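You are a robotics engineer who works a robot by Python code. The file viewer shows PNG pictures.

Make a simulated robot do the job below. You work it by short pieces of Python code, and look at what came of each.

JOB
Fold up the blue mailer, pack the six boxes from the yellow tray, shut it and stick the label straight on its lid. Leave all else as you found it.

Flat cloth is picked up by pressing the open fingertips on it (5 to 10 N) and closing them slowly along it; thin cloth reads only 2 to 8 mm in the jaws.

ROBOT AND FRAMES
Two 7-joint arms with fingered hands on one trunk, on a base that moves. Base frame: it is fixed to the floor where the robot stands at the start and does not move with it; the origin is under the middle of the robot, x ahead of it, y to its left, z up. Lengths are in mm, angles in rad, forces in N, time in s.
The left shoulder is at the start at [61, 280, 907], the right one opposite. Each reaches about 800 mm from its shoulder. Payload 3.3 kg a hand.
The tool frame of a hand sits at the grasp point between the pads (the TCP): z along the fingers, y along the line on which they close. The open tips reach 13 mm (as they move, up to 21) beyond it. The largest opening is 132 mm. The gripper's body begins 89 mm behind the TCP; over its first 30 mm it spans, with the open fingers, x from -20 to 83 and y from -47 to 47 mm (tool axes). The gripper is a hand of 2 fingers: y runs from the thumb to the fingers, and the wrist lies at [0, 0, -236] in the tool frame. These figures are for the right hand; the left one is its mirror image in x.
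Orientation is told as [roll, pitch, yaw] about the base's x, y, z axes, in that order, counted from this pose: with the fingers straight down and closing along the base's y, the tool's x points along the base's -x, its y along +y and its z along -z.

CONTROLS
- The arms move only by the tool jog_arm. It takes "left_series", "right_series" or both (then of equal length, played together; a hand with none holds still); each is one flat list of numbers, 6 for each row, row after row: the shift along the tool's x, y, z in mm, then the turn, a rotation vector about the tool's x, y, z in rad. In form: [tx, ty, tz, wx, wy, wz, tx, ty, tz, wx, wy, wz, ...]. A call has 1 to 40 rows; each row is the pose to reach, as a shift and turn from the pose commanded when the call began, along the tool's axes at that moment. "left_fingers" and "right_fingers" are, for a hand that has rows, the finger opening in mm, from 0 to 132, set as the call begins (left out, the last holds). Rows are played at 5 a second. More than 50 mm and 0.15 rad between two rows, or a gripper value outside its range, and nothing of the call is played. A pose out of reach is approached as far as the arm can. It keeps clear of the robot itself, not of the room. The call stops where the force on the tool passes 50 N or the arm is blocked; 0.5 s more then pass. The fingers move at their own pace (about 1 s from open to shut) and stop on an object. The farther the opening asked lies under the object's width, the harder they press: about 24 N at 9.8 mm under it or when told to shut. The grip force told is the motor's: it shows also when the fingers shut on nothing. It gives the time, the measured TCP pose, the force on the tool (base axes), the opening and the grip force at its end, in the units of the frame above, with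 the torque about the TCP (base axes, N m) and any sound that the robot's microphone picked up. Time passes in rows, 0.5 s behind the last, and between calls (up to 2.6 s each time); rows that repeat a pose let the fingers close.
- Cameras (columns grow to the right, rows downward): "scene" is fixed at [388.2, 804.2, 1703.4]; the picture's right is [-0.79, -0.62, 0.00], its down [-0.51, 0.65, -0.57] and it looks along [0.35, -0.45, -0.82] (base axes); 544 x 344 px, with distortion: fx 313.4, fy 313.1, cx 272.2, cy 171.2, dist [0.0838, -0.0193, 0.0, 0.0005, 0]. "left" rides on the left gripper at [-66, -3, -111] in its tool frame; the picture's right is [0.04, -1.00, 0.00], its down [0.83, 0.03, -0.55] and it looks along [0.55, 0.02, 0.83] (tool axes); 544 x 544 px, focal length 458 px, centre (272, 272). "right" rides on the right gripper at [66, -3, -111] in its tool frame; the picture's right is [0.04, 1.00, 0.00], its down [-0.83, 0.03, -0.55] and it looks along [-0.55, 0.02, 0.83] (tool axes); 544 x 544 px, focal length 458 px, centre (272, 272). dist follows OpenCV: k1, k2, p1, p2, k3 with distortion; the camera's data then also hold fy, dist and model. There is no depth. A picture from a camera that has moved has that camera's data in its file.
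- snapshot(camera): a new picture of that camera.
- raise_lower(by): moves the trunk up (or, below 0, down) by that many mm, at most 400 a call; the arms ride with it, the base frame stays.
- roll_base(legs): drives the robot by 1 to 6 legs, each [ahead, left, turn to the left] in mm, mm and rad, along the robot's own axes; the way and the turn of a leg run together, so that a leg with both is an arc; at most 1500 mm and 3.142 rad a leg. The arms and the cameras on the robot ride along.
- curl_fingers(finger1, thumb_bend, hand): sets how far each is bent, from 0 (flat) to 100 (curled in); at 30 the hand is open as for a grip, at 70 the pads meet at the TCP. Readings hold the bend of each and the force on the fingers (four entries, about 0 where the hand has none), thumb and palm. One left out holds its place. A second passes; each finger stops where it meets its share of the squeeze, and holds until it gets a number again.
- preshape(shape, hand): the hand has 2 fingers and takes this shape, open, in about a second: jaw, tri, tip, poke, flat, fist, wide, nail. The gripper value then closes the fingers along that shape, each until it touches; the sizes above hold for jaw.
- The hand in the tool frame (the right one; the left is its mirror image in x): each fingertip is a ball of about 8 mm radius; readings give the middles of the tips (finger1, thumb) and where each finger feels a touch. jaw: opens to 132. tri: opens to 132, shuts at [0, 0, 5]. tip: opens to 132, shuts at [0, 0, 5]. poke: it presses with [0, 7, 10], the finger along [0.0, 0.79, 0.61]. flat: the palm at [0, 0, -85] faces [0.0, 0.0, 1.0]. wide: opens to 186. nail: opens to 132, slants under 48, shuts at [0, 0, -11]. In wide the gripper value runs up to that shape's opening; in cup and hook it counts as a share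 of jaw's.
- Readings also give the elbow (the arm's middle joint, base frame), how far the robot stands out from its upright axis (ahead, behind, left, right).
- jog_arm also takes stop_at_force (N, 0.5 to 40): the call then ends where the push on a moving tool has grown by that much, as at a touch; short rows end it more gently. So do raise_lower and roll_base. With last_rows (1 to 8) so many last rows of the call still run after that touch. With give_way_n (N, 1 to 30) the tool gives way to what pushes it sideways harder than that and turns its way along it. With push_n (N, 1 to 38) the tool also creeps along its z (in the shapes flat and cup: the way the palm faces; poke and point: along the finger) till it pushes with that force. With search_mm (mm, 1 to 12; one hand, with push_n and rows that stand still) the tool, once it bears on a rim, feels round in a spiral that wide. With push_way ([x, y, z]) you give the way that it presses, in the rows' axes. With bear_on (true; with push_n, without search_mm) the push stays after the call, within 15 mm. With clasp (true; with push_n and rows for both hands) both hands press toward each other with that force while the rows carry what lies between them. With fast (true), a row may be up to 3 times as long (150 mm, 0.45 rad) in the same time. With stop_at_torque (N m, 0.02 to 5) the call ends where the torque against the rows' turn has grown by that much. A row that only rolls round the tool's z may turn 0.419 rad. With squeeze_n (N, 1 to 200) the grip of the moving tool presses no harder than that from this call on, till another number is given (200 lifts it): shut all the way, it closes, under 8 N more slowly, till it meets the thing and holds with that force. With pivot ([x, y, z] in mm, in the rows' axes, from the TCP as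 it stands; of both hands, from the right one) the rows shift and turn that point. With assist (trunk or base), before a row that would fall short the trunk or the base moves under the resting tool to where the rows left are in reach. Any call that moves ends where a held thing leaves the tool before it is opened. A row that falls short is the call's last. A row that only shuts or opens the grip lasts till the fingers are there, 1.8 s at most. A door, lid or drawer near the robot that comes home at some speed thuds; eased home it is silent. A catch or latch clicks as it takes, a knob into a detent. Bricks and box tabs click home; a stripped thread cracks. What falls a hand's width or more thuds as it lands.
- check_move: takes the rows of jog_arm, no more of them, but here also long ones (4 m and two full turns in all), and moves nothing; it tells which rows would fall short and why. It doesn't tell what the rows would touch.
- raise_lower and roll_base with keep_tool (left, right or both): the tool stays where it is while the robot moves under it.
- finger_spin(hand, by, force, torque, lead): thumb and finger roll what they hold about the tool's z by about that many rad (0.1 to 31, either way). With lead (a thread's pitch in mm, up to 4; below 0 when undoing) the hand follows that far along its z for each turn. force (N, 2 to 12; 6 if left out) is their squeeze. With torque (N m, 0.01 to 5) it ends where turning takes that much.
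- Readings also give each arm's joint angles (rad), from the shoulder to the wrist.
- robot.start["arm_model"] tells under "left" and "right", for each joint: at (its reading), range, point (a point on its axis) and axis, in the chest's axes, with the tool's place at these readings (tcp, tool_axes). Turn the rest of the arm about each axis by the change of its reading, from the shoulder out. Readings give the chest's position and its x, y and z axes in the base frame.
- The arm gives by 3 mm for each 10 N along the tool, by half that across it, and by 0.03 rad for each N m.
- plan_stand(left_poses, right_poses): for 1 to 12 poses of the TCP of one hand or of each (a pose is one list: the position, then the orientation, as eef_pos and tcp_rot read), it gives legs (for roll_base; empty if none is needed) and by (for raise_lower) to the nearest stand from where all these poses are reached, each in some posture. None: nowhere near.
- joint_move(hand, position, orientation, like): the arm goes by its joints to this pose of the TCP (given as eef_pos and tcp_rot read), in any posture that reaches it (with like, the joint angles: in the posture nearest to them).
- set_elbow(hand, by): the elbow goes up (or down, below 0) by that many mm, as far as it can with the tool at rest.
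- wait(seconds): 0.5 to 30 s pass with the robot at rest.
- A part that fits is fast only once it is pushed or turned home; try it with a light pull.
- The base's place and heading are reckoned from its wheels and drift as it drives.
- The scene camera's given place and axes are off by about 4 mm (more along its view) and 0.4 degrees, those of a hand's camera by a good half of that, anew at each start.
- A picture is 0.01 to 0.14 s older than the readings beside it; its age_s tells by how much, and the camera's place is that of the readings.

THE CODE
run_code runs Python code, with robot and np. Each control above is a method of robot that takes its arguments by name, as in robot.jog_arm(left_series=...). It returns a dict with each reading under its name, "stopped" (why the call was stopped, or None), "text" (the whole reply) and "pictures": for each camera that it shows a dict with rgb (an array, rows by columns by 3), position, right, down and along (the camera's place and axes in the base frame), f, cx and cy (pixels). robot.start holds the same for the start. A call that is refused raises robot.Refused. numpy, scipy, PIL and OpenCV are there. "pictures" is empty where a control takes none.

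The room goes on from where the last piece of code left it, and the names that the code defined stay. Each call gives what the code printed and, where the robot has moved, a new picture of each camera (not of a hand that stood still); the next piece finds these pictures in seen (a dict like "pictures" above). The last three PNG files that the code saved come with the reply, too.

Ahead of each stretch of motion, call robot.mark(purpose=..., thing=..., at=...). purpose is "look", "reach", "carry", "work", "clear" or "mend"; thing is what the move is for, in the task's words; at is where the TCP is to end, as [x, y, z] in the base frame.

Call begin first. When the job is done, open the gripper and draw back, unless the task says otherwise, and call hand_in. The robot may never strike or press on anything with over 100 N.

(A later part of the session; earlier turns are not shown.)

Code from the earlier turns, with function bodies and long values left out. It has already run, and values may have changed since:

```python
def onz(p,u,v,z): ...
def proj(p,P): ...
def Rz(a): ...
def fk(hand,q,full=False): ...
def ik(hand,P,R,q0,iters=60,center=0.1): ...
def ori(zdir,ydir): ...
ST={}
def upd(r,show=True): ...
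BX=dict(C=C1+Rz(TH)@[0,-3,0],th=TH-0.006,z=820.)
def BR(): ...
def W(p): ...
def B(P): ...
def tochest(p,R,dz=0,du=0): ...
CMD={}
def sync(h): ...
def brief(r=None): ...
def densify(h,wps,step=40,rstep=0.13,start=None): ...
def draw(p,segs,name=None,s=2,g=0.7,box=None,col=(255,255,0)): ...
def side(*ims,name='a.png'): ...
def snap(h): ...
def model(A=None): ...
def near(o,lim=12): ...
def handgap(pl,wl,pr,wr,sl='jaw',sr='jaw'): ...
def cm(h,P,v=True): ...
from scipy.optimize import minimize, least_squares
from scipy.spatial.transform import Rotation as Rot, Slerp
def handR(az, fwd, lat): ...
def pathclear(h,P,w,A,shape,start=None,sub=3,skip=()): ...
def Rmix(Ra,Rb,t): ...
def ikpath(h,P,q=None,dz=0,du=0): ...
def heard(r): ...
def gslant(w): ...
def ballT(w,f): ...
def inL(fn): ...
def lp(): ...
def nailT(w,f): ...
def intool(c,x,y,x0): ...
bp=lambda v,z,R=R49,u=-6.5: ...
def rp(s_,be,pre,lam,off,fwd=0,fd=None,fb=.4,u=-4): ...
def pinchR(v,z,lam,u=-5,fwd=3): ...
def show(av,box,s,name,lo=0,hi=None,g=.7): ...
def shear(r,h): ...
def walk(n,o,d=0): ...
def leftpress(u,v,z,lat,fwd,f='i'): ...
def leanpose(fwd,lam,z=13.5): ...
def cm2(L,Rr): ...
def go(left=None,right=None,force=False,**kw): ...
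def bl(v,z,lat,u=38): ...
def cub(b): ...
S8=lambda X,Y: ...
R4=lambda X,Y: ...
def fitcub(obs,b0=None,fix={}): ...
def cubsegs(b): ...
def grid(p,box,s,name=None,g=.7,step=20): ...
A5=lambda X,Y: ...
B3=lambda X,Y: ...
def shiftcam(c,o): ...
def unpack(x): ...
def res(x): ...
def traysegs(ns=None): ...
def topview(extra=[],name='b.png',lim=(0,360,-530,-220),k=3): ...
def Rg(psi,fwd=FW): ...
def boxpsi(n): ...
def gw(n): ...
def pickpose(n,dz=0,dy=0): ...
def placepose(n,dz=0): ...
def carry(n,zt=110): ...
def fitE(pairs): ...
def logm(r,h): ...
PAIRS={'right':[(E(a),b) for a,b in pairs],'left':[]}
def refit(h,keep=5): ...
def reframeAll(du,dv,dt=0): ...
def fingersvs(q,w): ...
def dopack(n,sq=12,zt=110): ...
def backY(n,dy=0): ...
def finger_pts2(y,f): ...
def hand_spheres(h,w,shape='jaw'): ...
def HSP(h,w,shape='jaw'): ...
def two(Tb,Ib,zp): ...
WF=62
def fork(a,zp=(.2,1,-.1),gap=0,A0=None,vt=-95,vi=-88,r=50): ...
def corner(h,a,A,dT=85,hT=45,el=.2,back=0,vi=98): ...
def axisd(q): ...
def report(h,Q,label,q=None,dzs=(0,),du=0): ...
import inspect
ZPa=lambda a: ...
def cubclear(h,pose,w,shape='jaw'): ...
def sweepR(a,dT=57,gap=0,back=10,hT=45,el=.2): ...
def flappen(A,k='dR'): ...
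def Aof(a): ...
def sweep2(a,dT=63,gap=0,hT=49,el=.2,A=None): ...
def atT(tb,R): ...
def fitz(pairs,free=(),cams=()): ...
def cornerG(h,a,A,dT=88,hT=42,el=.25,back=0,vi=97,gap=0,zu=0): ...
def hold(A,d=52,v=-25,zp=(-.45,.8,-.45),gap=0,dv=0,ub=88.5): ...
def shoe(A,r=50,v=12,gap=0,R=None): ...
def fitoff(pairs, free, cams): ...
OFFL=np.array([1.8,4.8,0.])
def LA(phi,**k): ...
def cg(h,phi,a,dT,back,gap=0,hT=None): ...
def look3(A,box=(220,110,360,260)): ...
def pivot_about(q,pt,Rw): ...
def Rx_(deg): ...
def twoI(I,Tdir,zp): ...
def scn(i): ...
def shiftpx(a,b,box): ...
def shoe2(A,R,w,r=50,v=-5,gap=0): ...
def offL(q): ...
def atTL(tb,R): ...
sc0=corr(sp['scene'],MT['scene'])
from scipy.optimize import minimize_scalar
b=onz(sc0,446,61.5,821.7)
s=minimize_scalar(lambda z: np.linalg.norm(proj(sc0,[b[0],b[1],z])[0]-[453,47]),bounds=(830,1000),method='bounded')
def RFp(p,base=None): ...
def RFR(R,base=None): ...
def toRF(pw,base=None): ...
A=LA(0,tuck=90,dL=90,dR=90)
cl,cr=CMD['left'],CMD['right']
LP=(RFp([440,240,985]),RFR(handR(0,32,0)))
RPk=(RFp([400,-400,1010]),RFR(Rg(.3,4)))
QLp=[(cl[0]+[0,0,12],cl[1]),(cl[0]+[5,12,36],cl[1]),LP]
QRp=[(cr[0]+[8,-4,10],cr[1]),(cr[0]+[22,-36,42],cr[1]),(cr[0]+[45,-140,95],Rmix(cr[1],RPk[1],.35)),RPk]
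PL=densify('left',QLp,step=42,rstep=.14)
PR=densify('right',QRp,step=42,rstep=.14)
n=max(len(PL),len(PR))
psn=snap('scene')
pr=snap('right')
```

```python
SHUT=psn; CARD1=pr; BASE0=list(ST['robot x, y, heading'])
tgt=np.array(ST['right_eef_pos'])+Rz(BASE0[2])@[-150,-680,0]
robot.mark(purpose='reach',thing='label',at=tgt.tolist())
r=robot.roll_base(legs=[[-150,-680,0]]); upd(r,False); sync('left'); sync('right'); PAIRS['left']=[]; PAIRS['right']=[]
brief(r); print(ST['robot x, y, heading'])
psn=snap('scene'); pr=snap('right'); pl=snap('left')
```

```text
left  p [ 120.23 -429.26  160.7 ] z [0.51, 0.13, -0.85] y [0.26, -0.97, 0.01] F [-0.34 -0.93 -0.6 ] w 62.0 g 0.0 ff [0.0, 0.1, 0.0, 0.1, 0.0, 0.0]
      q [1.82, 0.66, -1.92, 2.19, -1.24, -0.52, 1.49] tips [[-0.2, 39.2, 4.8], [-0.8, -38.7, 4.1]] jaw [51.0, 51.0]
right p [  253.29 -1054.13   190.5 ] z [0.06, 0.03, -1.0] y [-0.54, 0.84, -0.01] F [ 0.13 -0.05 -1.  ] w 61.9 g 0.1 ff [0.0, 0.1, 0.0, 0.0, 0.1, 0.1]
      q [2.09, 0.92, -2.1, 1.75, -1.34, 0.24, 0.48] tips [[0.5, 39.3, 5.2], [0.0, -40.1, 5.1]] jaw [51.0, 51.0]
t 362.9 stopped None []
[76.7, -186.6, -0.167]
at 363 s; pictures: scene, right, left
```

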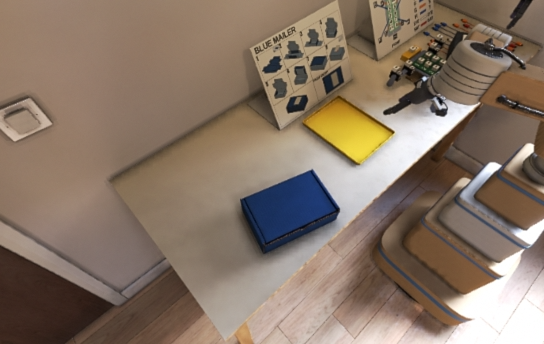

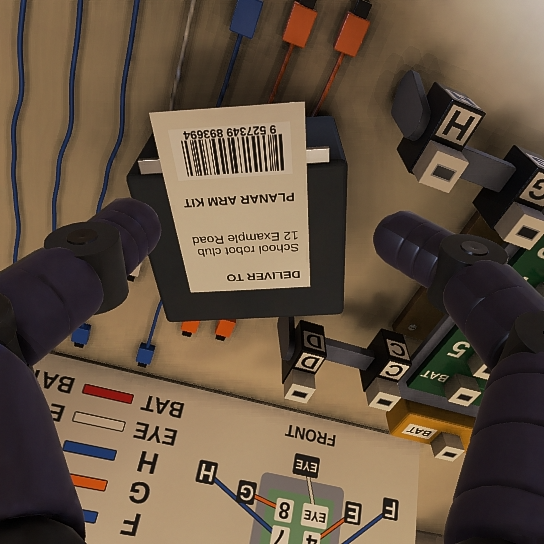

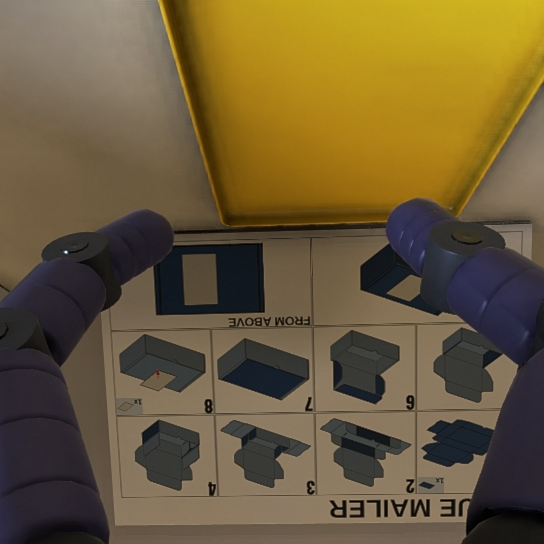

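```python
LB1=pr; CARD2=pl
grid(pr,(110,80,370,340),5,g=.7,step=20,name='a.png')
im=grid(pl,(100,225,320,425),7,g=.55,step=10); im.rotate(180).save('b.png')
grid(pl,(140,232,280,326),10,g=.55,step=10,name='c.png')
```

```text
at 363 s; pictures: a.png, b.png, c.png
```

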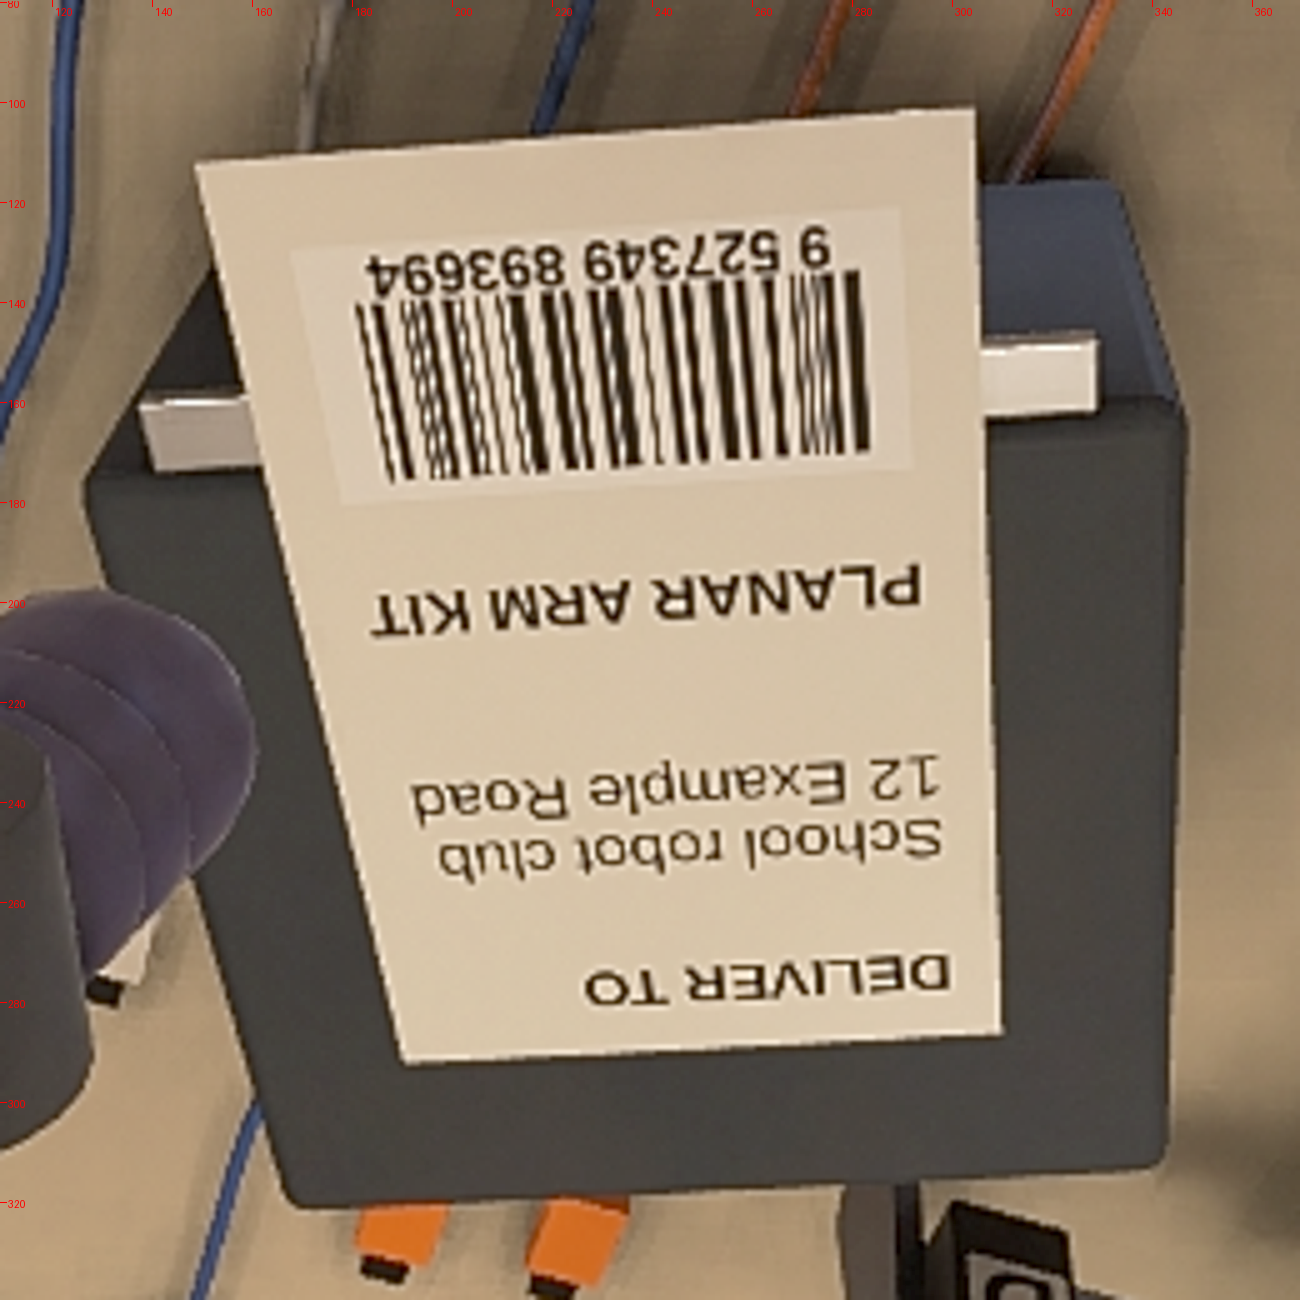

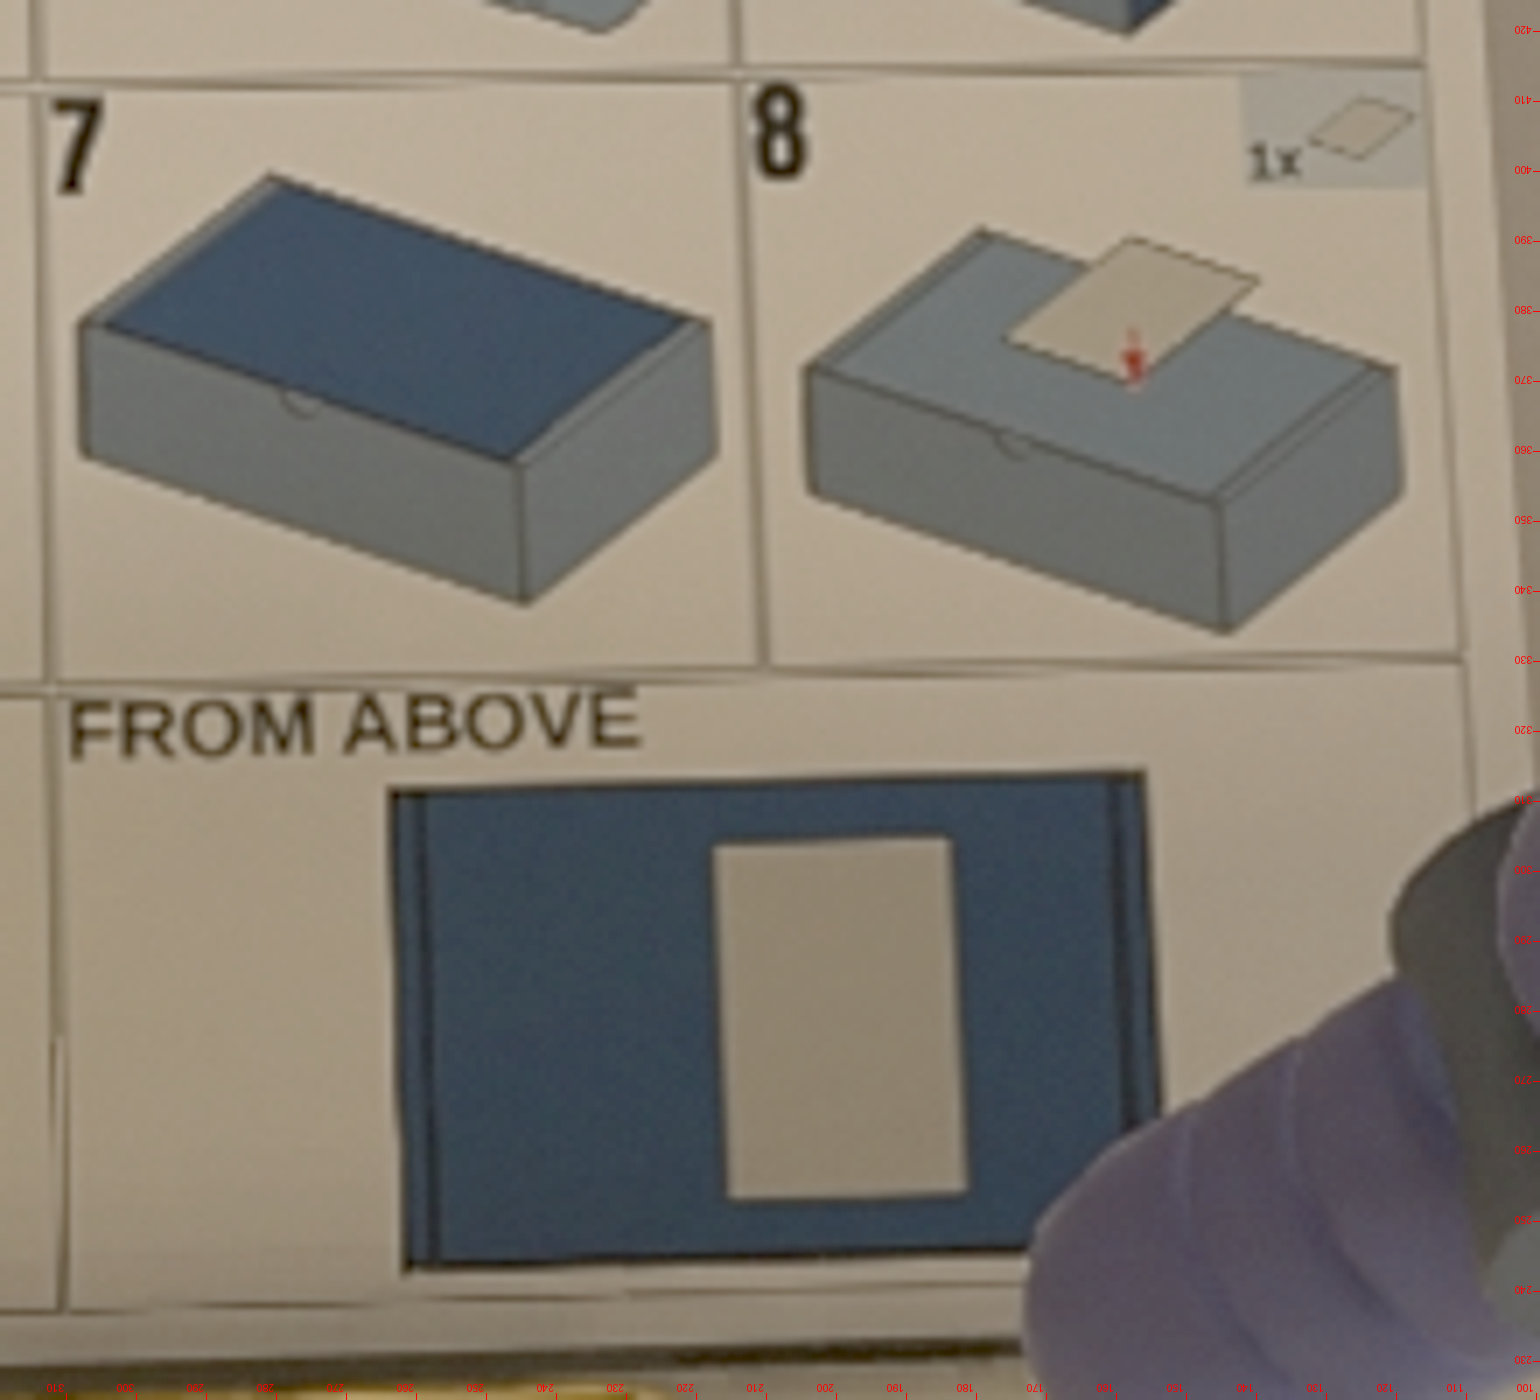

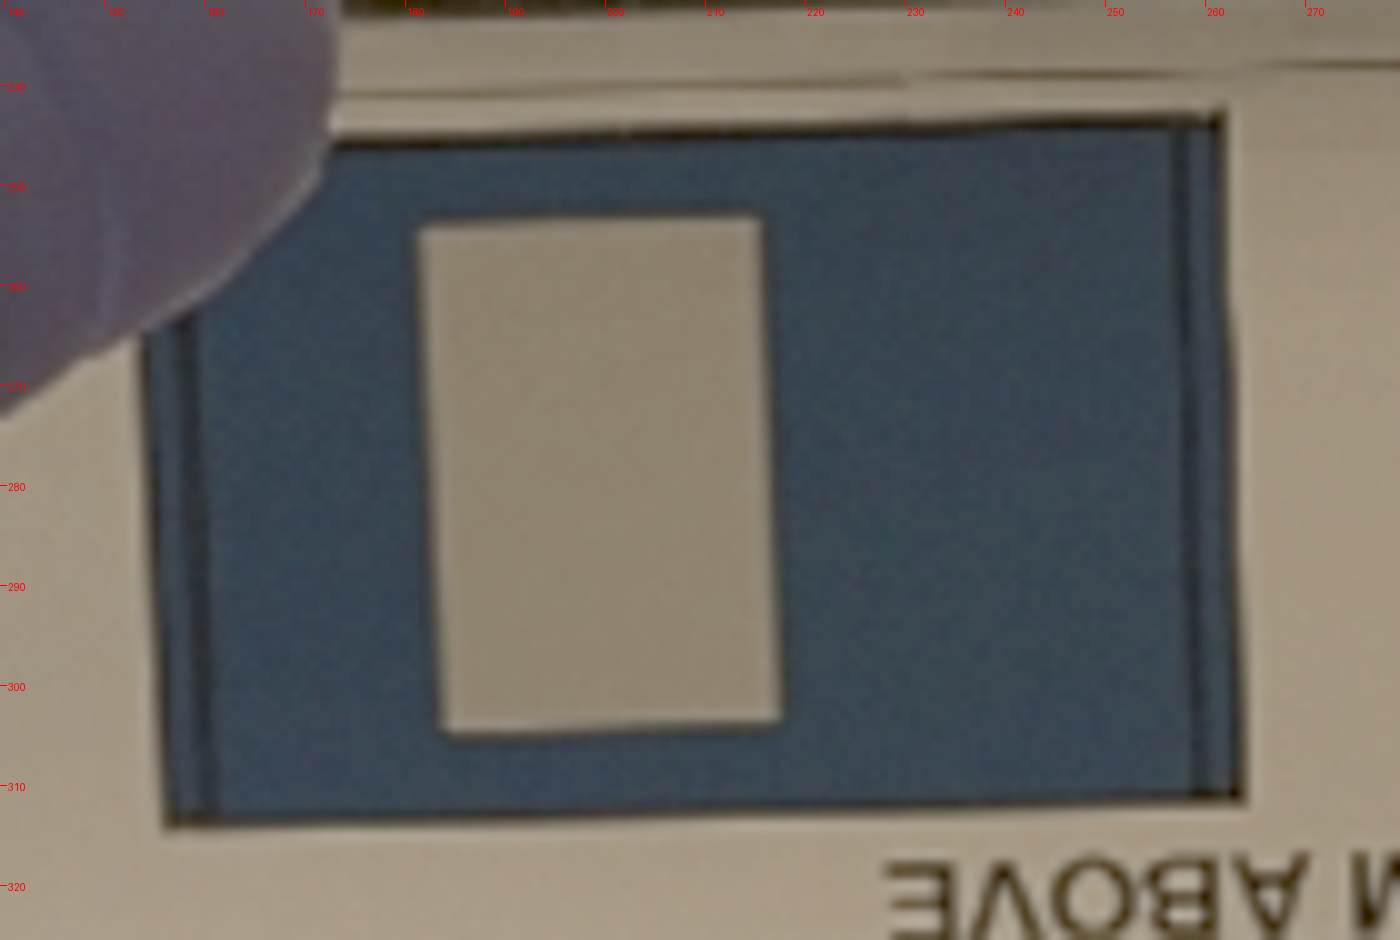

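```python
from scipy.ndimage import map_coordinates
def edge(p,a,b,n=25,half=4,m=.08):
    g=p['rgb'].astype(float).mean(2); a=np.array(a,float); b=np.array(b,float); d=(b-a)/np.linalg.norm(b-a); nr=np.array([-d[1],d[0]]); o=[]
    s=np.arange(-half,half+.01,.1)
    for t in np.linspace(m,1-m,n):
        c=a+(b-a)*t; P=c+s[:,None]*nr; v=np.mean([map_coordinates(g,[P[:,1]+k*d[1],P[:,0]+k*d[0]],order=3) for k in(-1,0,1)],0); gr=np.abs(np.gradient(v)); i=gr.argmax(); w=gr[max(0,i-8):i+9]**2; o.append(c+nr*(s[max(0,i-8):i+9]@w/w.sum()))
    return np.array(o)
def linefit(P):
    c=P.mean(0); d=np.linalg.svd(P-c)[2][0]; return c,d,(P-c)@np.array([-d[1],d[0]])
def inter(l1,l2):
    t=np.linalg.solve(np.c_[l1[1],-l2[1]],l2[0]-l1[0]); return l1[0]+l1[1]*t[0]
C0=[(148.5,112),(304.5,101),(310,286),(190,292)]
Ls=[linefit(edge(LB1,C0[i],C0[(i+1)%4])) for i in range(4)]
for l in Ls: print(np.round(l[2],1).tolist())
CP=np.array([inter(Ls[i-1],Ls[i]) for i in range(4)]); print(np.round(CP,1))
LW,LL=76.2,114.3
LOC=np.array([[-LL/2,-LW/2,0],[-LL/2,LW/2,0],[LL/2,LW/2,0],[LL/2,-LW/2,0]])
def pnp(p,px,x0,flat=False,loc=LOC):
    def T(x): return (Rz(x[3])@Rot.from_rotvec([0,0,0] if flat else [x[4],x[5],0]).as_matrix()@loc.T).T+x[:3]
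    s=least_squares(lambda x:np.r_[(proj(p,T(x))-px).ravel(),x[4:]*1e-3],x0,x_scale=[1,1,1,.01,.01,.01]); return s.x,np.round(s.fun[:2*len(px)],1)
for fl in(True,False):
    x,res=pnp(LB1,CP,[460,-670,888,.27,0,0],fl); print(np.round(x[:3],1),np.round(np.degrees(x[3:]),2),res)
xl,_=pnp(LB1,CP,[460,-670,888,.27,0,0],True)
def LF(pw): return Rz(-xl[3])@(np.array(pw)-xl[:3])
for nm,px,z in(('bar',(137.5,160),xl[2]),('bar',(329,147),xl[2]),('bar',(329,162),xl[2]),('top',(127,177),xl[2]),('top',(347,164),xl[2]),('top',(342,312),xl[2]),('top',(168,321),xl[2]),('bottom',(331,116),821.7),('conn',(243,15),830),('conn',(300,22),830),('conn',(352,35),830),('H',(410,90),850),('H',(450,105),880),('Hs',(440,165),905)):
    print(nm,np.round(LF(onz(LB1,*px,z)),1))
```

```text
[0.2, -0.2, -0.0, -0.0, -0.2, 0.1, -0.1, -0.0, 0.2, -0.1, 0.1, -0.2, -0.1, 0.2, -0.1, 0.1, 0.3, -0.1, 0.2, -0.2, 0.1, 0.1, -0.1, 0.2, -0.4]
[-0.0, -0.2, 0.2, 0.2, 0.1, -0.1, -0.3, -0.3, 0.3, 0.1, -0.1, -0.2, 0.0, 0.2, 0.1, -0.1, -0.2, -0.1, 0.2, 0.1, -0.1, -0.2, -0.3, 0.2, 0.1]
[0.1, 0.2, 0.1, -0.2, -0.0, 0.1, 0.1, -0.2, -0.1, 0.0, 0.1, -0.1, -0.3, -0.1, 0.1, 0.2, -0.2, -0.2, -0.1, 0.1, 0.3, -0.0, -0.1, 0.0, 0.2]
[0.1, 0.1, 0.1, 0.1, -0.0, 0.1, 0.0, -0.0, -0.2, -0.0, -0.1, -0.1, -0.1, -0.1, -0.0, -0.1, -0.1, -0.1, 0.1, -0.0, 0.0, -0.0, 0.1, 0.1, 0.2]
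[[148.1 112.2]
 [304.2 100.9]
 [309.8 286.2]
 [190.2 292.2]]
[ 465.1 -651.6  895. ] [14.39  0.    0.  ] [-0.3  0.1  0.2  0.2  0.  -0.1  0.1 -0.2]
[ 465.3 -651.6  894.6] [14.41 -0.02 -0.35] [-0.  -0.   0.   0.  -0.1 -0.   0.1  0. ]
bar [-33.2 -49.3   0. ]
bar [-33.4  49.9   0. ]
bar [-25.3  49.9   0. ]
top [-24.1 -57.3   0. ]
top [-23.5  59.2   0. ]
top [80.6 58.7  0. ]
top [ 81.3 -57.6   0. ]
bottom [-23.9  57.7 -73.3]
conn [-86.4   7.9 -65. ]
conn [-80.7  39.4 -65. ]
conn [-72.   68.6 -65. ]
H [-45.3  99.5 -45. ]
H [-45.4 112.8 -15. ]
Hs [-24.4 104.   10. ]
at 363 s; pictures: none, as the robot has not moved
```

```python
for w in (0,14,24):
    for f in 'ti': print(w,f,np.round(finger_pts2(w/2+8.3,f),1).tolist())
def LabR(tilt,up=1,yaw=0):
    z=np.array([np.cos(np.radians(tilt)),0,-np.sin(np.radians(tilt))]); return Rz(np.radians(yaw))@ori(z,[0,0,up])
def LabPose(p,Rl):
    return (B(xl[:3]+Rz(xl[3])@np.array(p,float)),BR().T@Rz(xl[3])@Rl)
for up in(1,-1):
  for tilt in (0,6,10,15):
    for w in (20,):
        S,n=hand_spheres('right',w,'jaw'); R=LabR(tilt,up); P=S[:,:3]@R.T+(np.array([-46,0,0])-R@[0,0,5.]); z=P[:,2]-S[:,3]+73.3; i=z.argmin(); m=(P[:,0]>-115)&(P[:,0]<-60)
        print(up,tilt,w,'lowest',round(z[i],1),n[i],np.round(P[i]),'over plugs',round(z[m].min(),1))
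for up in(1,-1):
  for tilt in(8,):
    R=LabR(tilt,up); G=LabPose(np.array([-46,0,0])-R@[0,0,5.],R); Pre=LabPose(np.array([-46,0,0])-R@[0,0,50.],R)
    mid=(CMD['right'][0]*.4+Pre[0]*.6+[0,0,25],Rmix(CMD['right'][1],G[1],.6))
    print('up',up,np.round(toRF(W(G[0]))),np.round(toRF(W(G[0]+G[1]@[0,0,-236.]))))
    report('right',[mid,Pre,G],'pick',dzs=(0,-80,-160))
```

```text
0 t [[0.0, -8.3, 5.0], [0.0, -21.5, -16.2], [0.0, -44.1, -36.7], [0.0, -35.0, -91.0]]
0 i [[0.0, 8.3, 5.0], [0.0, 23.6, -14.8], [0.0, 40.1, -40.4], [0.0, 30.0, -91.0]]
14 t [[0.0, -15.3, 5.0], [0.0, -26.7, -17.2], [0.0, -47.4, -39.7], [0.0, -35.0, -91.0]]
14 i [[0.0, 15.3, 5.0], [0.0, 28.8, -16.1], [0.0, 42.9, -43.1], [0.0, 30.0, -91.0]]
24 t [[0.0, -20.3, 5.0], [0.0, -30.4, -17.9], [0.0, -49.6, -41.6], [0.0, -35.0, -91.0]]
24 i [[0.0, 20.3, 5.0], [0.0, 32.4, -16.9], [0.0, 44.8, -44.7], [0.0, 30.0, -91.0]]
1 0 20 lowest 13.3 wrist [-287.    0.    0.] over plugs 13.6
1 6 20 lowest 18.7 tprox [-97.   0. -44.] over plugs 18.7
1 10 20 lowest 22.3 tprox [-100.    0.  -40.] over plugs 22.3
1 15 20 lowest 27.1 tprox [-103.    0.  -35.] over plugs 27.1
-1 0 20 lowest 13.3 wrist [-287.    0.    0.] over plugs 18.2
-1 6 20 lowest 23.6 fprox [-99.   0. -39.] over plugs 23.6
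-1 10 20 lowest 27.4 fprox [-102.    0.  -35.] over plugs 27.4
-1 15 20 lowest 32.4 fprox [-105.    0.  -30.] over plugs 32.4
up 1 [ 414. -415.  896.] [ 200. -510.  929.]
pick axis 547
     (0, (0.16, 0.0), (0.35, 0.0), [1.3, 1.7, -1.7, 1.9, -0.3, 0.4, 0.8], [0.3, 1.2, -1.5, 1.4, 1.0, 0.3, 1.3])
     (-80, (0.04, 0.0), (0.41, 0.0), [1.7, 1.8, -1.7, 2.0, -0.7, 0.4, 0.8], [0.7, 1.4, -1.8, 1.8, 0.9, 0.2, 1.2])
     (-160, (0.01, 0.0), (0.31, 0.0), [2.0, 1.7, -1.6, 2.0, -1.0, 0.4, 0.9], [1.3, 1.7, -2.2, 2.1, 0.6, 0.2, 1.2])
up -1 [ 414. -415.  896.] [ 200. -510.  929.]
pick axis 466
     (0, (0.13, 0.0), (0.16, 0.0), [1.1, 1.7, -1.8, 2.4, 0.2, -0.7, -1.3], [0.3, 1.2, -1.5, 1.4, 1.0, 0.3, -1.9])
     (-80, (0.01, 0.0), (0.02, 0.0), [1.7, 1.8, -1.8, 2.5, -0.6, -0.6, -0.8], [0.6, 1.4, -1.7, 1.8, 0.9, 0.2, -1.9])
     (-160, (0.0, 3.3), (0.0, 3.3), [0.2, 2.4, -0.6, 2.5, -0.0, -0.4, -0.5], [0.6, 1.7, -1.5, 2.0, 0.7, 0.1, -1.9])
at 363 s; pictures: none, as the robot has not moved
```

```python
def equiv(q,base):
    x,y,h=ST['robot x, y, heading']; pw=W(q[0]); Rw=BR()@q[1]; pr_=Rz(-base[2])@(pw-[base[0],base[1],0]); Rr=Rz(-base[2])@Rw
    return (RFp(pr_),RFR(Rr))
def placeR(th,up,lift=0,uv=(0,-20.7),px=11.,yaw=0):
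    R=LabR(th,up,yaw); far=np.array([uv[0],uv[1],73.2+lift])+Rz(np.radians(yaw))@[LL/2,0,0]; pin=far-R[:,2]*(LL-px); return (pin-R@[0,0,5.],R)
def boxbase(u,v,hd): p=W([u,v,0]); return [p[0],p[1],BX['th']+np.radians(hd)]
def best(h,q,seeds,dz=0):
    o=[]
    for s in seeds:
        m,e,J=ikpath(h,[q]*3,s,dz); 
        if e<1: o.append((m,np.round(J[-1],1).tolist()))
    return max(o) if o else None
for u,v,hd in((-450,0,0),(-480,20,0),(-500,60,0),(-480,-40,16),(-520,-40,16),(-480,60,16),(-450,100,0),(-420,150,0),(-450,100,-15)):
    b=boxbase(u,v,hd); Lq=(np.array([42,-15,90.]),handR(0,8,-25))
    print((u,v,hd),'RF',np.round(toRF([b[0],b[1],0],BASE0)[:2]))
    for up in(1,-1):
        q=equiv(placeR(21,up),b); print('    R',up,axisd(q),best('right',q,[[.3,1.2,-1.5,1.4,1,.3,1.3 if up>0 else -1.9],[.5,.8,-1.4,1.8,0,1,1.5 if up>0 else -1.6],[.2,.6,-1.,1.8,.5,-1,1.5 if up>0 else -1.6]]))
    print('    L',best('left',equiv(Lq,b),[ST['left_joint angles'],[1.4,.4,-1.8,1.5,-.8,.2,1.4]]))
```

```text
(-450, 0, 0) RF [-144.  141.]
    R 1 187 (0.14, [-0.1, -0.3, -1.1, 1.7, 1.2, -0.3, -0.4])
    R -1 187 None
    L (0.4, [1.5, -0.0, -1.7, 0.9, -0.9, 0.1, 1.0])
(-480, 20, 0) RF [-167.  168.]
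    R 1 220 (0.19, [0.0, -0.2, -1.0, 1.7, 1.2, -0.4, -0.3])
    R -1 220 None
    L (0.16, [1.5, -0.2, -2.0, 0.5, -0.8, 0.5, 1.0])
(-500, 60, 0) RF [-176.  212.]
    R 1 249 (0.22, [0.1, -0.1, -1.0, 1.8, 1.1, -0.5, -0.3])
    R -1 249 None
    L None
(-480, -40, 16) RF [-183.  110.]
    R 1 217 (0.06, [-0.1, -0.3, -0.9, 1.7, 1.3, -0.2, -0.4])
    R -1 217 None
    L None
(-520, -40, 16) RF [-221.  120.]
    R 1 256 (0.1, [0.1, -0.3, -0.8, 1.6, 1.3, -0.3, -0.4])
    R -1 256 None
    L None
(-480, 60, 16) RF [-157.  207.]
    R 1 230 (0.19, [-0.2, -0.1, -0.8, 2.1, 1.1, -0.3, -0.5])
    R -1 230 None
    L None
(-450, 100, 0) RF [-118.  238.]
    R 1 221 (0.26, [-0.1, 0.0, -0.9, 2.0, 1.1, -0.5, -0.4])
    R -1 221 None
    L None
(-420, 150, 0) RF [-76. 278.]
    R 1 231 (0.26, [-0.2, 0.2, -0.9, 2.2, 1.1, -0.5, -0.4])
    R -1 231 None
    L None
(-450, 100, -15) RF [-118.  238.]
    R 1 221 (0.36, [0.2, 0.0, -1.2, 1.8, 1.0, -0.6, -0.2])
    R -1 221 None
    L (0.51, [1.5, 0.1, -1.7, 1.1, -1.0, -0.0, 1.2])
at 363 s; pictures: none, as the robot has not moved
```

```python
def placeR2(th,psi,lift=0,uv=(0,-20.7),px=11.,py=0,yaw=0):
    # label tilted th about its far edge; hand yawed psi in the label's plane
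    Rl=Rz(np.radians(yaw))@Rot.from_rotvec([0,np.radians(th),0]).as_matrix(); far=np.array([uv[0],uv[1],73.2+lift])+Rz(np.radians(yaw))@[LL/2,0,0]
    pin=far+Rl@[-(LL-px),py,0]; R=Rl@LabR(0,1,psi); return (pin-R@[0,0,5.],R)
def legdist(b):
    leg=np.array([[170,305],[240,305],[170,375],[240,375]]); Pw=(Rz(BASE0[2])[:2,:2]@leg.T).T+BASE0[:2]; Q=np.abs((Rz(-b[2])[:2,:2]@(Pw-b[:2]).T).T)-220
    return round(float((np.linalg.norm(np.maximum(Q,0),axis=1)+np.minimum(Q.max(1),0)-60).min()))
def pressL(u,v,z,R,w=WF): return (np.array([u,v,z])-R@ballT(w,'t'),R)
res=[]
for psi in (0,20):
  for a,l,dh in((-140,0,0),(-140,80,0),(-140,160,0),(-170,60,-12),(-190,140,-16),(-190,200,-16),(-120,0,-10),(-100,-30,-16),(-140,20,-16),(-220,150,-28),(-170,30,-28)):
    pw=np.array([BASE0[0],BASE0[1],0])+Rz(BASE0[2])@[a,l,0]; b=[pw[0],pw[1],BASE0[2]+np.radians(dh)]
    q=equiv(placeR2(22,psi),b); Lq=equiv(pressL(44,-20,88,handR(0,8,-45)),b)
    for dz in (0,-80):
        r_=best('right',q,[[.1,0,-1.,1.8,1.1,-.4,-.3],[.3,1.2,-1.5,1.4,1,.3,1.3]],dz); l_=best('left',Lq,[[1.4,.4,-1.8,1.3,-.8,.3,1.2]],dz)
        print(psi,(a,l,dh),dz,'leg',legdist(b),'axis',axisd(q),r_,l_)
```

```text
0 (-140, 0, 0) 0 leg 64 axis 187 None (0.56, [1.4, 0.2, -1.7, 1.0, -0.8, 0.5, 0.7])
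0 (-140, 0, 0) -80 leg 64 axis 187 None (0.61, [1.6, 0.2, -1.7, 1.1, -0.8, 0.6, 0.8])
0 (-140, 80, 0) 0 leg 30 axis 173 (0.0, [-0.1, -0.4, -1.0, 1.7, 1.3, -0.1, -0.4]) (0.27, [1.4, -0.1, -1.8, 0.7, -0.7, 0.6, 0.8])
0 (-140, 80, 0) -80 leg 30 axis 173 None (0.34, [1.6, -0.1, -1.7, 0.9, -0.8, 0.6, 0.9])
0 (-140, 160, 0) 0 leg 30 axis 194 (0.16, [-0.3, -0.2, -0.9, 2.0, 1.2, -0.2, -0.5]) None
0 (-140, 160, 0) -80 leg 30 axis 194 (0.0, [-0.2, -0.4, -0.9, 2.2, 1.3, -0.3, -1.0]) (0.0, [1.6, -0.4, -2.1, 0.5, -0.3, 0.9, 1.3])
0 (-170, 60, -12) 0 leg 49 axis 203 None (0.7, [1.4, 0.3, -1.7, 1.1, -0.7, 0.4, 0.8])
0 (-170, 60, -12) -80 leg 49 axis 203 None (0.66, [1.6, 0.3, -1.6, 1.2, -0.8, 0.4, 0.9])
0 (-190, 140, -16) 0 leg 29 axis 233 (0.12, [0.2, -0.3, -1.1, 1.5, 1.2, -0.5, -0.2]) (0.47, [1.4, 0.1, -1.7, 0.7, -0.7, 0.5, 0.8])
0 (-190, 140, -16) -80 leg 29 axis 233 (0.0, [0.2, -0.4, -1.1, 1.7, 1.4, -0.6, -0.6]) (0.54, [1.6, 0.1, -1.7, 0.9, -0.8, 0.5, 0.9])
0 (-190, 200, -16) 0 leg 31 axis 257 (0.25, [0.1, -0.1, -1.0, 1.7, 1.1, -0.6, -0.3]) (0.14, [1.4, -0.3, -2.3, 0.3, -0.1, 0.9, 1.4])
0 (-190, 200, -16) -80 leg 31 axis 257 (0.08, [0.2, -0.3, -0.9, 1.9, 1.3, -0.6, -0.7]) (0.23, [1.6, -0.2, -1.9, 0.5, -0.6, 0.7, 1.1])
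0 (-120, 0, -10) 0 leg 71 axis 169 None (0.74, [1.4, 0.5, -1.6, 1.5, -0.7, 0.3, 0.8])
0 (-120, 0, -10) -80 leg 71 axis 169 None (0.65, [1.5, 0.6, -1.6, 1.6, -0.8, 0.3, 1.0])
0 (-100, -30, -16) 0 leg 116 axis 168 None (0.71, [1.3, 0.8, -1.6, 1.8, -0.7, 0.1, 0.9])
0 (-100, -30, -16) -80 leg 116 axis 168 None (0.6, [1.5, 0.9, -1.5, 1.9, -0.8, 0.2, 1.1])
0 (-140, 20, -16) 0 leg 79 axis 181 None (0.76, [1.3, 0.6, -1.6, 1.5, -0.7, 0.2, 0.9])
0 (-140, 20, -16) -80 leg 79 axis 181 None (0.66, [1.5, 0.7, -1.6, 1.6, -0.8, 0.3, 1.0])
0 (-220, 150, -28) 0 leg 52 axis 264 (0.11, [0.5, -0.3, -1.5, 1.2, 1.0, -0.8, 0.3]) (0.78, [1.4, 0.4, -1.6, 1.0, -0.7, 0.3, 0.9])
0 (-220, 150, -28) -80 leg 52 axis 264 (0.04, [0.6, -0.3, -1.4, 1.4, 1.3, -1.0, -0.1]) (0.67, [1.6, 0.5, -1.6, 1.2, -0.8, 0.4, 1.0])
0 (-170, 30, -28) 0 leg 122 axis 207 None (0.8, [1.3, 0.9, -1.6, 1.7, -0.7, 0.2, 0.9])
0 (-170, 30, -28) -80 leg 122 axis 207 None (0.67, [1.5, 0.9, -1.5, 1.8, -0.8, 0.2, 1.1])
20 (-140, 0, 0) 0 leg 64 axis 165 (0.16, [-0.1, -0.2, -1.2, 1.7, 1.2, -0.4, -0.3]) (0.56, [1.4, 0.2, -1.7, 1.0, -0.8, 0.5, 0.7])
20 (-140, 0, 0) -80 leg 64 axis 165 (0.0, [-0.1, -0.4, -1.1, 1.9, 1.3, -0.4, -0.7]) (0.61, [1.6, 0.2, -1.7, 1.1, -0.8, 0.6, 0.8])
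20 (-140, 80, 0) 0 leg 30 axis 188 (0.36, [-0.2, -0.0, -1.0, 2.0, 1.0, -0.4, -0.3]) (0.27, [1.4, -0.1, -1.8, 0.7, -0.7, 0.6, 0.8])
20 (-140, 80, 0) -80 leg 30 axis 188 (0.15, [-0.2, -0.3, -1.0, 2.2, 1.2, -0.5, -0.8]) (0.34, [1.6, -0.1, -1.7, 0.9, -0.8, 0.6, 0.9])
20 (-140, 160, 0) 0 leg 30 axis 237 (0.32, [-0.2, 0.2, -0.9, 2.2, 1.0, -0.5, -0.2]) None
20 (-140, 160, 0) -80 leg 30 axis 237 (0.05, [-0.2, -0.1, -0.8, 2.5, 1.1, -0.7, -0.7]) (0.0, [1.6, -0.4, -2.1, 0.5, -0.3, 0.9, 1.3])
20 (-170, 60, -12) 0 leg 49 axis 207 (0.33, [0.2, -0.1, -1.3, 1.7, 1.1, -0.7, 0.0]) (0.7, [1.4, 0.3, -1.7, 1.1, -0.7, 0.4, 0.8])
20 (-170, 60, -12) -80 leg 49 axis 207 (0.16, [0.1, -0.2, -1.1, 1.9, 1.2, -0.7, -0.5]) (0.66, [1.6, 0.3, -1.6, 1.2, -0.8, 0.4, 0.9])
20 (-190, 140, -16) 0 leg 29 axis 262 (0.58, [0.4, 0.2, -1.4, 1.8, 0.9, -0.8, 0.4]) (0.47, [1.4, 0.1, -1.7, 0.7, -0.7, 0.5, 0.8])
20 (-190, 140, -16) -80 leg 29 axis 262 (0.39, [0.5, 0.1, -1.3, 2.0, 1.0, -1.0, 0.0]) (0.54, [1.6, 0.1, -1.7, 0.9, -0.8, 0.5, 0.9])
20 (-190, 200, -16) 0 leg 31 axis 301 (0.63, [0.5, 0.4, -1.4, 1.9, 0.7, -0.8, 0.6]) (0.14, [1.4, -0.3, -2.3, 0.3, -0.1, 0.9, 1.4])
20 (-190, 200, -16) -80 leg 31 axis 301 (0.41, [0.6, 0.4, -1.3, 2.1, 0.7, -1.1, 0.5]) (0.23, [1.6, -0.2, -1.9, 0.5, -0.6, 0.7, 1.1])
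20 (-120, 0, -10) 0 leg 71 axis 145 (0.16, [-0.0, -0.2, -1.3, 1.7, 1.1, -0.4, -0.2]) (0.74, [1.4, 0.5, -1.6, 1.5, -0.7, 0.3, 0.8])
20 (-120, 0, -10) -80 leg 71 axis 145 (0.0, [-0.1, -0.4, -1.2, 1.9, 1.2, -0.5, -0.6]) (0.65, [1.5, 0.6, -1.6, 1.6, -0.8, 0.3, 1.0])
20 (-100, -30, -16) 0 leg 116 axis 126 (0.07, [-0.1, -0.3, -1.4, 1.5, 1.1, -0.4, -0.2]) (0.71, [1.3, 0.8, -1.6, 1.8, -0.7, 0.1, 0.9])
20 (-100, -30, -16) -80 leg 116 axis 126 None (0.6, [1.5, 0.9, -1.5, 1.9, -0.8, 0.2, 1.1])
20 (-140, 20, -16) 0 leg 79 axis 167 (0.21, [0.1, -0.2, -1.4, 1.6, 1.1, -0.6, -0.1]) (0.76, [1.3, 0.6, -1.6, 1.5, -0.7, 0.2, 0.9])
20 (-140, 20, -16) -80 leg 79 axis 167 (0.05, [0.1, -0.4, -1.3, 1.8, 1.2, -0.6, -0.5]) (0.66, [1.5, 0.7, -1.6, 1.6, -0.8, 0.3, 1.0])
20 (-220, 150, -28) 0 leg 52 axis 293 (0.48, [0.7, 0.1, -1.4, 1.5, 0.4, -0.7, 0.8]) (0.78, [1.4, 0.4, -1.6, 1.0, -0.7, 0.3, 0.9])
20 (-220, 150, -28) -80 leg 52 axis 293 (0.5, [0.8, 0.1, -1.4, 1.7, 0.3, -1.0, 0.8]) (0.67, [1.6, 0.5, -1.6, 1.2, -0.8, 0.4, 1.0])
20 (-170, 30, -28) 0 leg 122 axis 199 (0.18, [0.4, -0.2, -1.5, 1.4, 0.8, -0.7, 0.3]) (0.8, [1.3, 0.9, -1.6, 1.7, -0.7, 0.2, 0.9])
20 (-170, 30, -28) -80 leg 122 axis 199 (0.1, [0.5, -0.3, -1.5, 1.6, 1.0, -0.9, 0.1]) (0.67, [1.5, 0.9, -1.5, 1.8, -0.8, 0.2, 1.1])
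at 363 s; pictures: none, as the robot has not moved
```

```python
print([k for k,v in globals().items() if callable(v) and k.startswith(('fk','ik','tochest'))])
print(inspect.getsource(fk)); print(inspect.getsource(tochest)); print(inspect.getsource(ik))
print('wall',[np.round(toRF(onz(sc0,*p,821.7))).tolist() for p in((455,10),(500,28),(541,45))])
Ls_=np.array([onz(sc0,*p,895) for p in((462.3,33.8),(460.6,45.0),(492.5,50.5),(493.5,40))]); print(Ls_.mean(0),xl[:3])
print(ST['stands out'],np.round(toRF(ST['right_elbow'])))
```

```text
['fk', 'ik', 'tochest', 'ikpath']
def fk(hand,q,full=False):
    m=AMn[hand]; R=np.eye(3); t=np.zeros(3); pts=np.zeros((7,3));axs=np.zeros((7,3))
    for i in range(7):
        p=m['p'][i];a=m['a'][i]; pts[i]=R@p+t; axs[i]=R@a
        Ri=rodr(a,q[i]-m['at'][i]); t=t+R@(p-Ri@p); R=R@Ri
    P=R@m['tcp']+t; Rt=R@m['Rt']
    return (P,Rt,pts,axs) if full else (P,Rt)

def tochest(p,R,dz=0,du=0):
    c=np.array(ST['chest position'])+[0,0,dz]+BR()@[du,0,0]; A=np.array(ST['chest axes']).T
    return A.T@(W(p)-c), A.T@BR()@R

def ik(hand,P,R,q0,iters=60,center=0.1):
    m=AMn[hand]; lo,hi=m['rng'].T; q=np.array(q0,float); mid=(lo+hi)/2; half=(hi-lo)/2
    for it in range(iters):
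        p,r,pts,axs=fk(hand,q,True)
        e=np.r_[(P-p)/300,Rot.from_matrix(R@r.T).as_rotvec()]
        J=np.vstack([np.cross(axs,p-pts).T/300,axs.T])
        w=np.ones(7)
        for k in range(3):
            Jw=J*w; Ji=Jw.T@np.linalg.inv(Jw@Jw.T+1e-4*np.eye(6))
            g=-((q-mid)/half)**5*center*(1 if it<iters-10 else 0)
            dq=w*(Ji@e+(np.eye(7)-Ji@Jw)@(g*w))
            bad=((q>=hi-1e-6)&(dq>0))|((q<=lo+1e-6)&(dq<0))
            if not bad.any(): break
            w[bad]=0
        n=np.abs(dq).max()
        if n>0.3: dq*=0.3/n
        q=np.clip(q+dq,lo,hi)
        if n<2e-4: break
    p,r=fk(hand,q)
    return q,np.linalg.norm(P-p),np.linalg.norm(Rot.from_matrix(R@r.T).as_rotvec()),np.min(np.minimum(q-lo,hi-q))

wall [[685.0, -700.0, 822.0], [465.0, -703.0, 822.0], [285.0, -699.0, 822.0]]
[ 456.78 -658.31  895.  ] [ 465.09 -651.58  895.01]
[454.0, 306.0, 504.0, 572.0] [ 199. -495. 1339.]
at 363 s; pictures: none, as the robot has not moved
```

```python
PSI=16; TIL=4
Rgl=Rot.from_rotvec([0,np.radians(TIL),0]).as_matrix()@LabR(0,1,PSI)
def labq(x,y,z,R=None):
    R=Rgl if R is None else R; return LabPose(np.array([x,y,z],float)-R@[0,0,5.],R)
G=labq(-46,0,0); Pre=labq(-82,-5,2)
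c=CMD['right']
OBS={'printer':([-25,-60,-74],[82,60,0]),'label':([-57.2,-38.1,-.5],[57.2,38.1,.5]),'bar':([-33.5,-50,-4],[-24,50,0]),'plugs':([-106,0,-74],[-60,78,-59]),'H':([-65,85,-74],[-10,135,12]),'table':([-400,-400,-90],[400,400,-73.3])}
def obsclear(q,w):
    S,n=hand_spheres('right',w,'jaw'); P=np.array([LF(p) for p in W(S[:,:3]@q[1].T+q[0])]); o={}
    for k,(a,b) in OBS.items():
        d=np.linalg.norm(np.maximum(0,np.maximum(np.array(a)-P,P-np.array(b))),axis=1)-S[:,3]; o[k]=(round(float(d.min()),1),n[d.argmin()])
    return o
def armpts(h,q):
    P,Rt,pts,axs=fk(h,q,True); return [toRF(np.array(ST['chest position'])+np.array(ST['chest axes']).T@p) for p in pts]
Q=[(RFp([385,-410,1000]),Rmix(c[1],G[1],.3)),(RFp([368,-425,968]),Rmix(c[1],G[1],.62)),(RFp([364,-436,925]),Rmix(c[1],G[1],.9)),Pre]
PP=densify('right',Q,step=40,rstep=.14); m,e,J=ikpath('right',PP+[G]); print(len(PP),m,e)
for q,j in zip(PP+[G],J):
    a=armpts('right',j); print(np.round(toRF(W(q[0]))),'elbow',np.round(a[3]),'wrist',np.round(a[5]),np.round(j,1),near(obsclear(q,20),25))
cm('right',PP+[G])
```

```text
15 0.16 0.0
[ 396. -398. 1009.] elbow [ 181. -517. 1325.] wrist [ 374. -427. 1243.] [ 2.1  1.  -2.1  1.7 -1.3  0.3  0.5] {}
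[ 392. -402. 1006.] elbow [ 157. -536. 1307.] wrist [ 361. -456. 1234.] [ 2.   1.1 -2.   1.7 -1.3  0.3  0.5] {}
[ 389. -406. 1003.] elbow [ 133. -550. 1289.] wrist [ 346. -483. 1222.] [ 1.9  1.3 -1.9  1.7 -1.2  0.3  0.4] {}
[ 385. -410. 1000.] elbow [ 109. -560. 1274.] wrist [ 331. -508. 1208.] [ 1.8  1.4 -1.8  1.7 -1.2  0.4  0.4] {}
[ 382. -413.  994.] elbow [  89. -566. 1262.] wrist [ 316. -528. 1190.] [ 1.7  1.4 -1.8  1.7 -1.1  0.4  0.4] {}
[ 378. -416.  987.] elbow [  70. -570. 1255.] wrist [ 301. -545. 1169.] [ 1.6  1.5 -1.7  1.7 -0.9  0.5  0.5] {}
[ 375. -419.  981.] elbow [  53. -572. 1251.] wrist [ 286. -561. 1148.] [ 1.5  1.6 -1.7  1.7 -0.8  0.5  0.5] {}
[ 371. -422.  974.] elbow [  40. -574. 1250.] wrist [ 270. -574. 1125.] [ 1.3  1.6 -1.7  1.7 -0.6  0.6  0.6] {}
[ 368. -425.  968.] elbow [  33. -574. 1250.] wrist [ 254. -584. 1100.] [ 1.2  1.6 -1.7  1.7 -0.3  0.7  0.6] {}
[ 367. -428.  957.] elbow [  35. -574. 1244.] wrist [ 240. -593. 1069.] [ 1.   1.6 -1.7  1.6 -0.   0.7  0.8] {}
[ 366. -431.  947.] elbow [  44. -572. 1231.] wrist [ 225. -598. 1037.] [ 0.9  1.5 -1.8  1.6  0.3  0.8  1. ] {}
[ 365. -433.  936.] elbow [  55. -567. 1206.] wrist [ 212. -600. 1004.] [ 0.7  1.5 -1.7  1.4  0.7  0.8  1.2] {}
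[ 364. -436.  925.] elbow [  58. -558. 1170.] wrist [ 199. -598.  971.] [ 0.4  1.3 -1.6  1.3  1.   0.8  1.4] {}
[ 374. -436.  911.] elbow [  58. -543. 1133.] wrist [ 201. -593.  942.] [ 0.3  1.2 -1.4  1.1  1.   0.8  1.5] {}
[ 384. -435.  897.] elbow [  56. -522. 1095.] wrist [ 203. -587.  913.] [ 0.2  1.1 -1.2  1.   1.   0.9  1.6] {'table': (18.8, 'tprox'), 'plugs': (21.1, 'tmid'), 'label': (22.5, 'ttip')}
[ 414. -416.  895.] elbow [  71. -518. 1094.] wrist [ 234. -567.  911.] [ 0.3  1.  -1.2  1.   0.9  0.9  1.5] {'plugs': (7.5, 'tprox'), 'label': (9.8, 'ttip'), 'bar': (11.8, 'ttip'), 'printer': (14.3, 'ttip'), 'table': (16.8, 'tprox')}
check right : every row is in reach
at 363 s; pictures: scene
```

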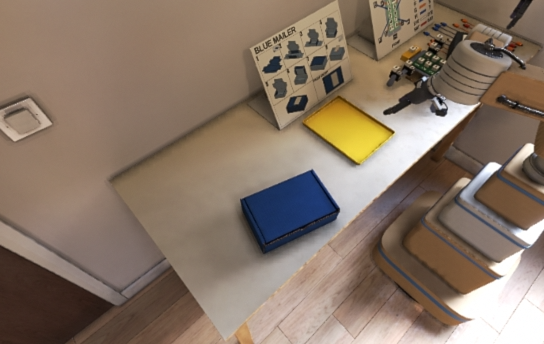

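```python
robot.mark(purpose='reach',thing='label',at=W(G[0]).tolist())
r=go(right=PP,rf=20); print(ST['stands out'])
pr=snap('right'); LB2=pr
def labsegs(x=None):
    x=xl if x is None else x; P=(Rz(x[3])@LOC.T).T+x[:3]; return [B(np.vstack([P,P[:1]]))]
draw(pr,labsegs(),s=2,name='a.png')
```

```text
left  p [ 119.87 -429.21  160.9 ] z [0.51, 0.13, -0.85] y [0.26, -0.97, 0.01] F [ 0.28 -1.08 -0.1 ] w 62.0 g 0.1 ff [0.0, 0.1, 0.0, 0.1, 0.1, 0.0]
      q [1.82, 0.66, -1.92, 2.19, -1.24, -0.52, 1.49] tips [[-0.2, 39.2, 4.8], [-0.8, -38.7, 4.1]] jaw [51.0, 51.0]
right p [  232.79 -1091.94   134.8 ] z [0.34, 0.82, -0.46] y [-0.03, 0.5, 0.87] F [ 0.11 -0.72  0.5 ] w 20.2 g 0.0 ff [0.0, 0.1, 0.0, 0.0, 0.0, 0.1]
      q [1.64, 1.6, -2.33, 1.62, -0.01, 0.75, 0.79] tips [[-0.8, 17.6, 5.4], [-0.3, -18.4, 5.0]] jaw [64.0, 64.0]
t 365.7 stopped stopped in row 12 (right hand): the arm was blocked; the commanded pose is now the measured one ["right joints allow a turn about the tool's z of: [2.094, -3.665]", 'the right forearm leant on something, up to 26 N', 'stops so far: 1', 'stopped in row 12 (right hand): the arm was blocked; the commanded pose is now the measured one']
[454.0, 306.0, 504.0, 643.0]
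at 366 s; pictures: scene, right, a.png
```

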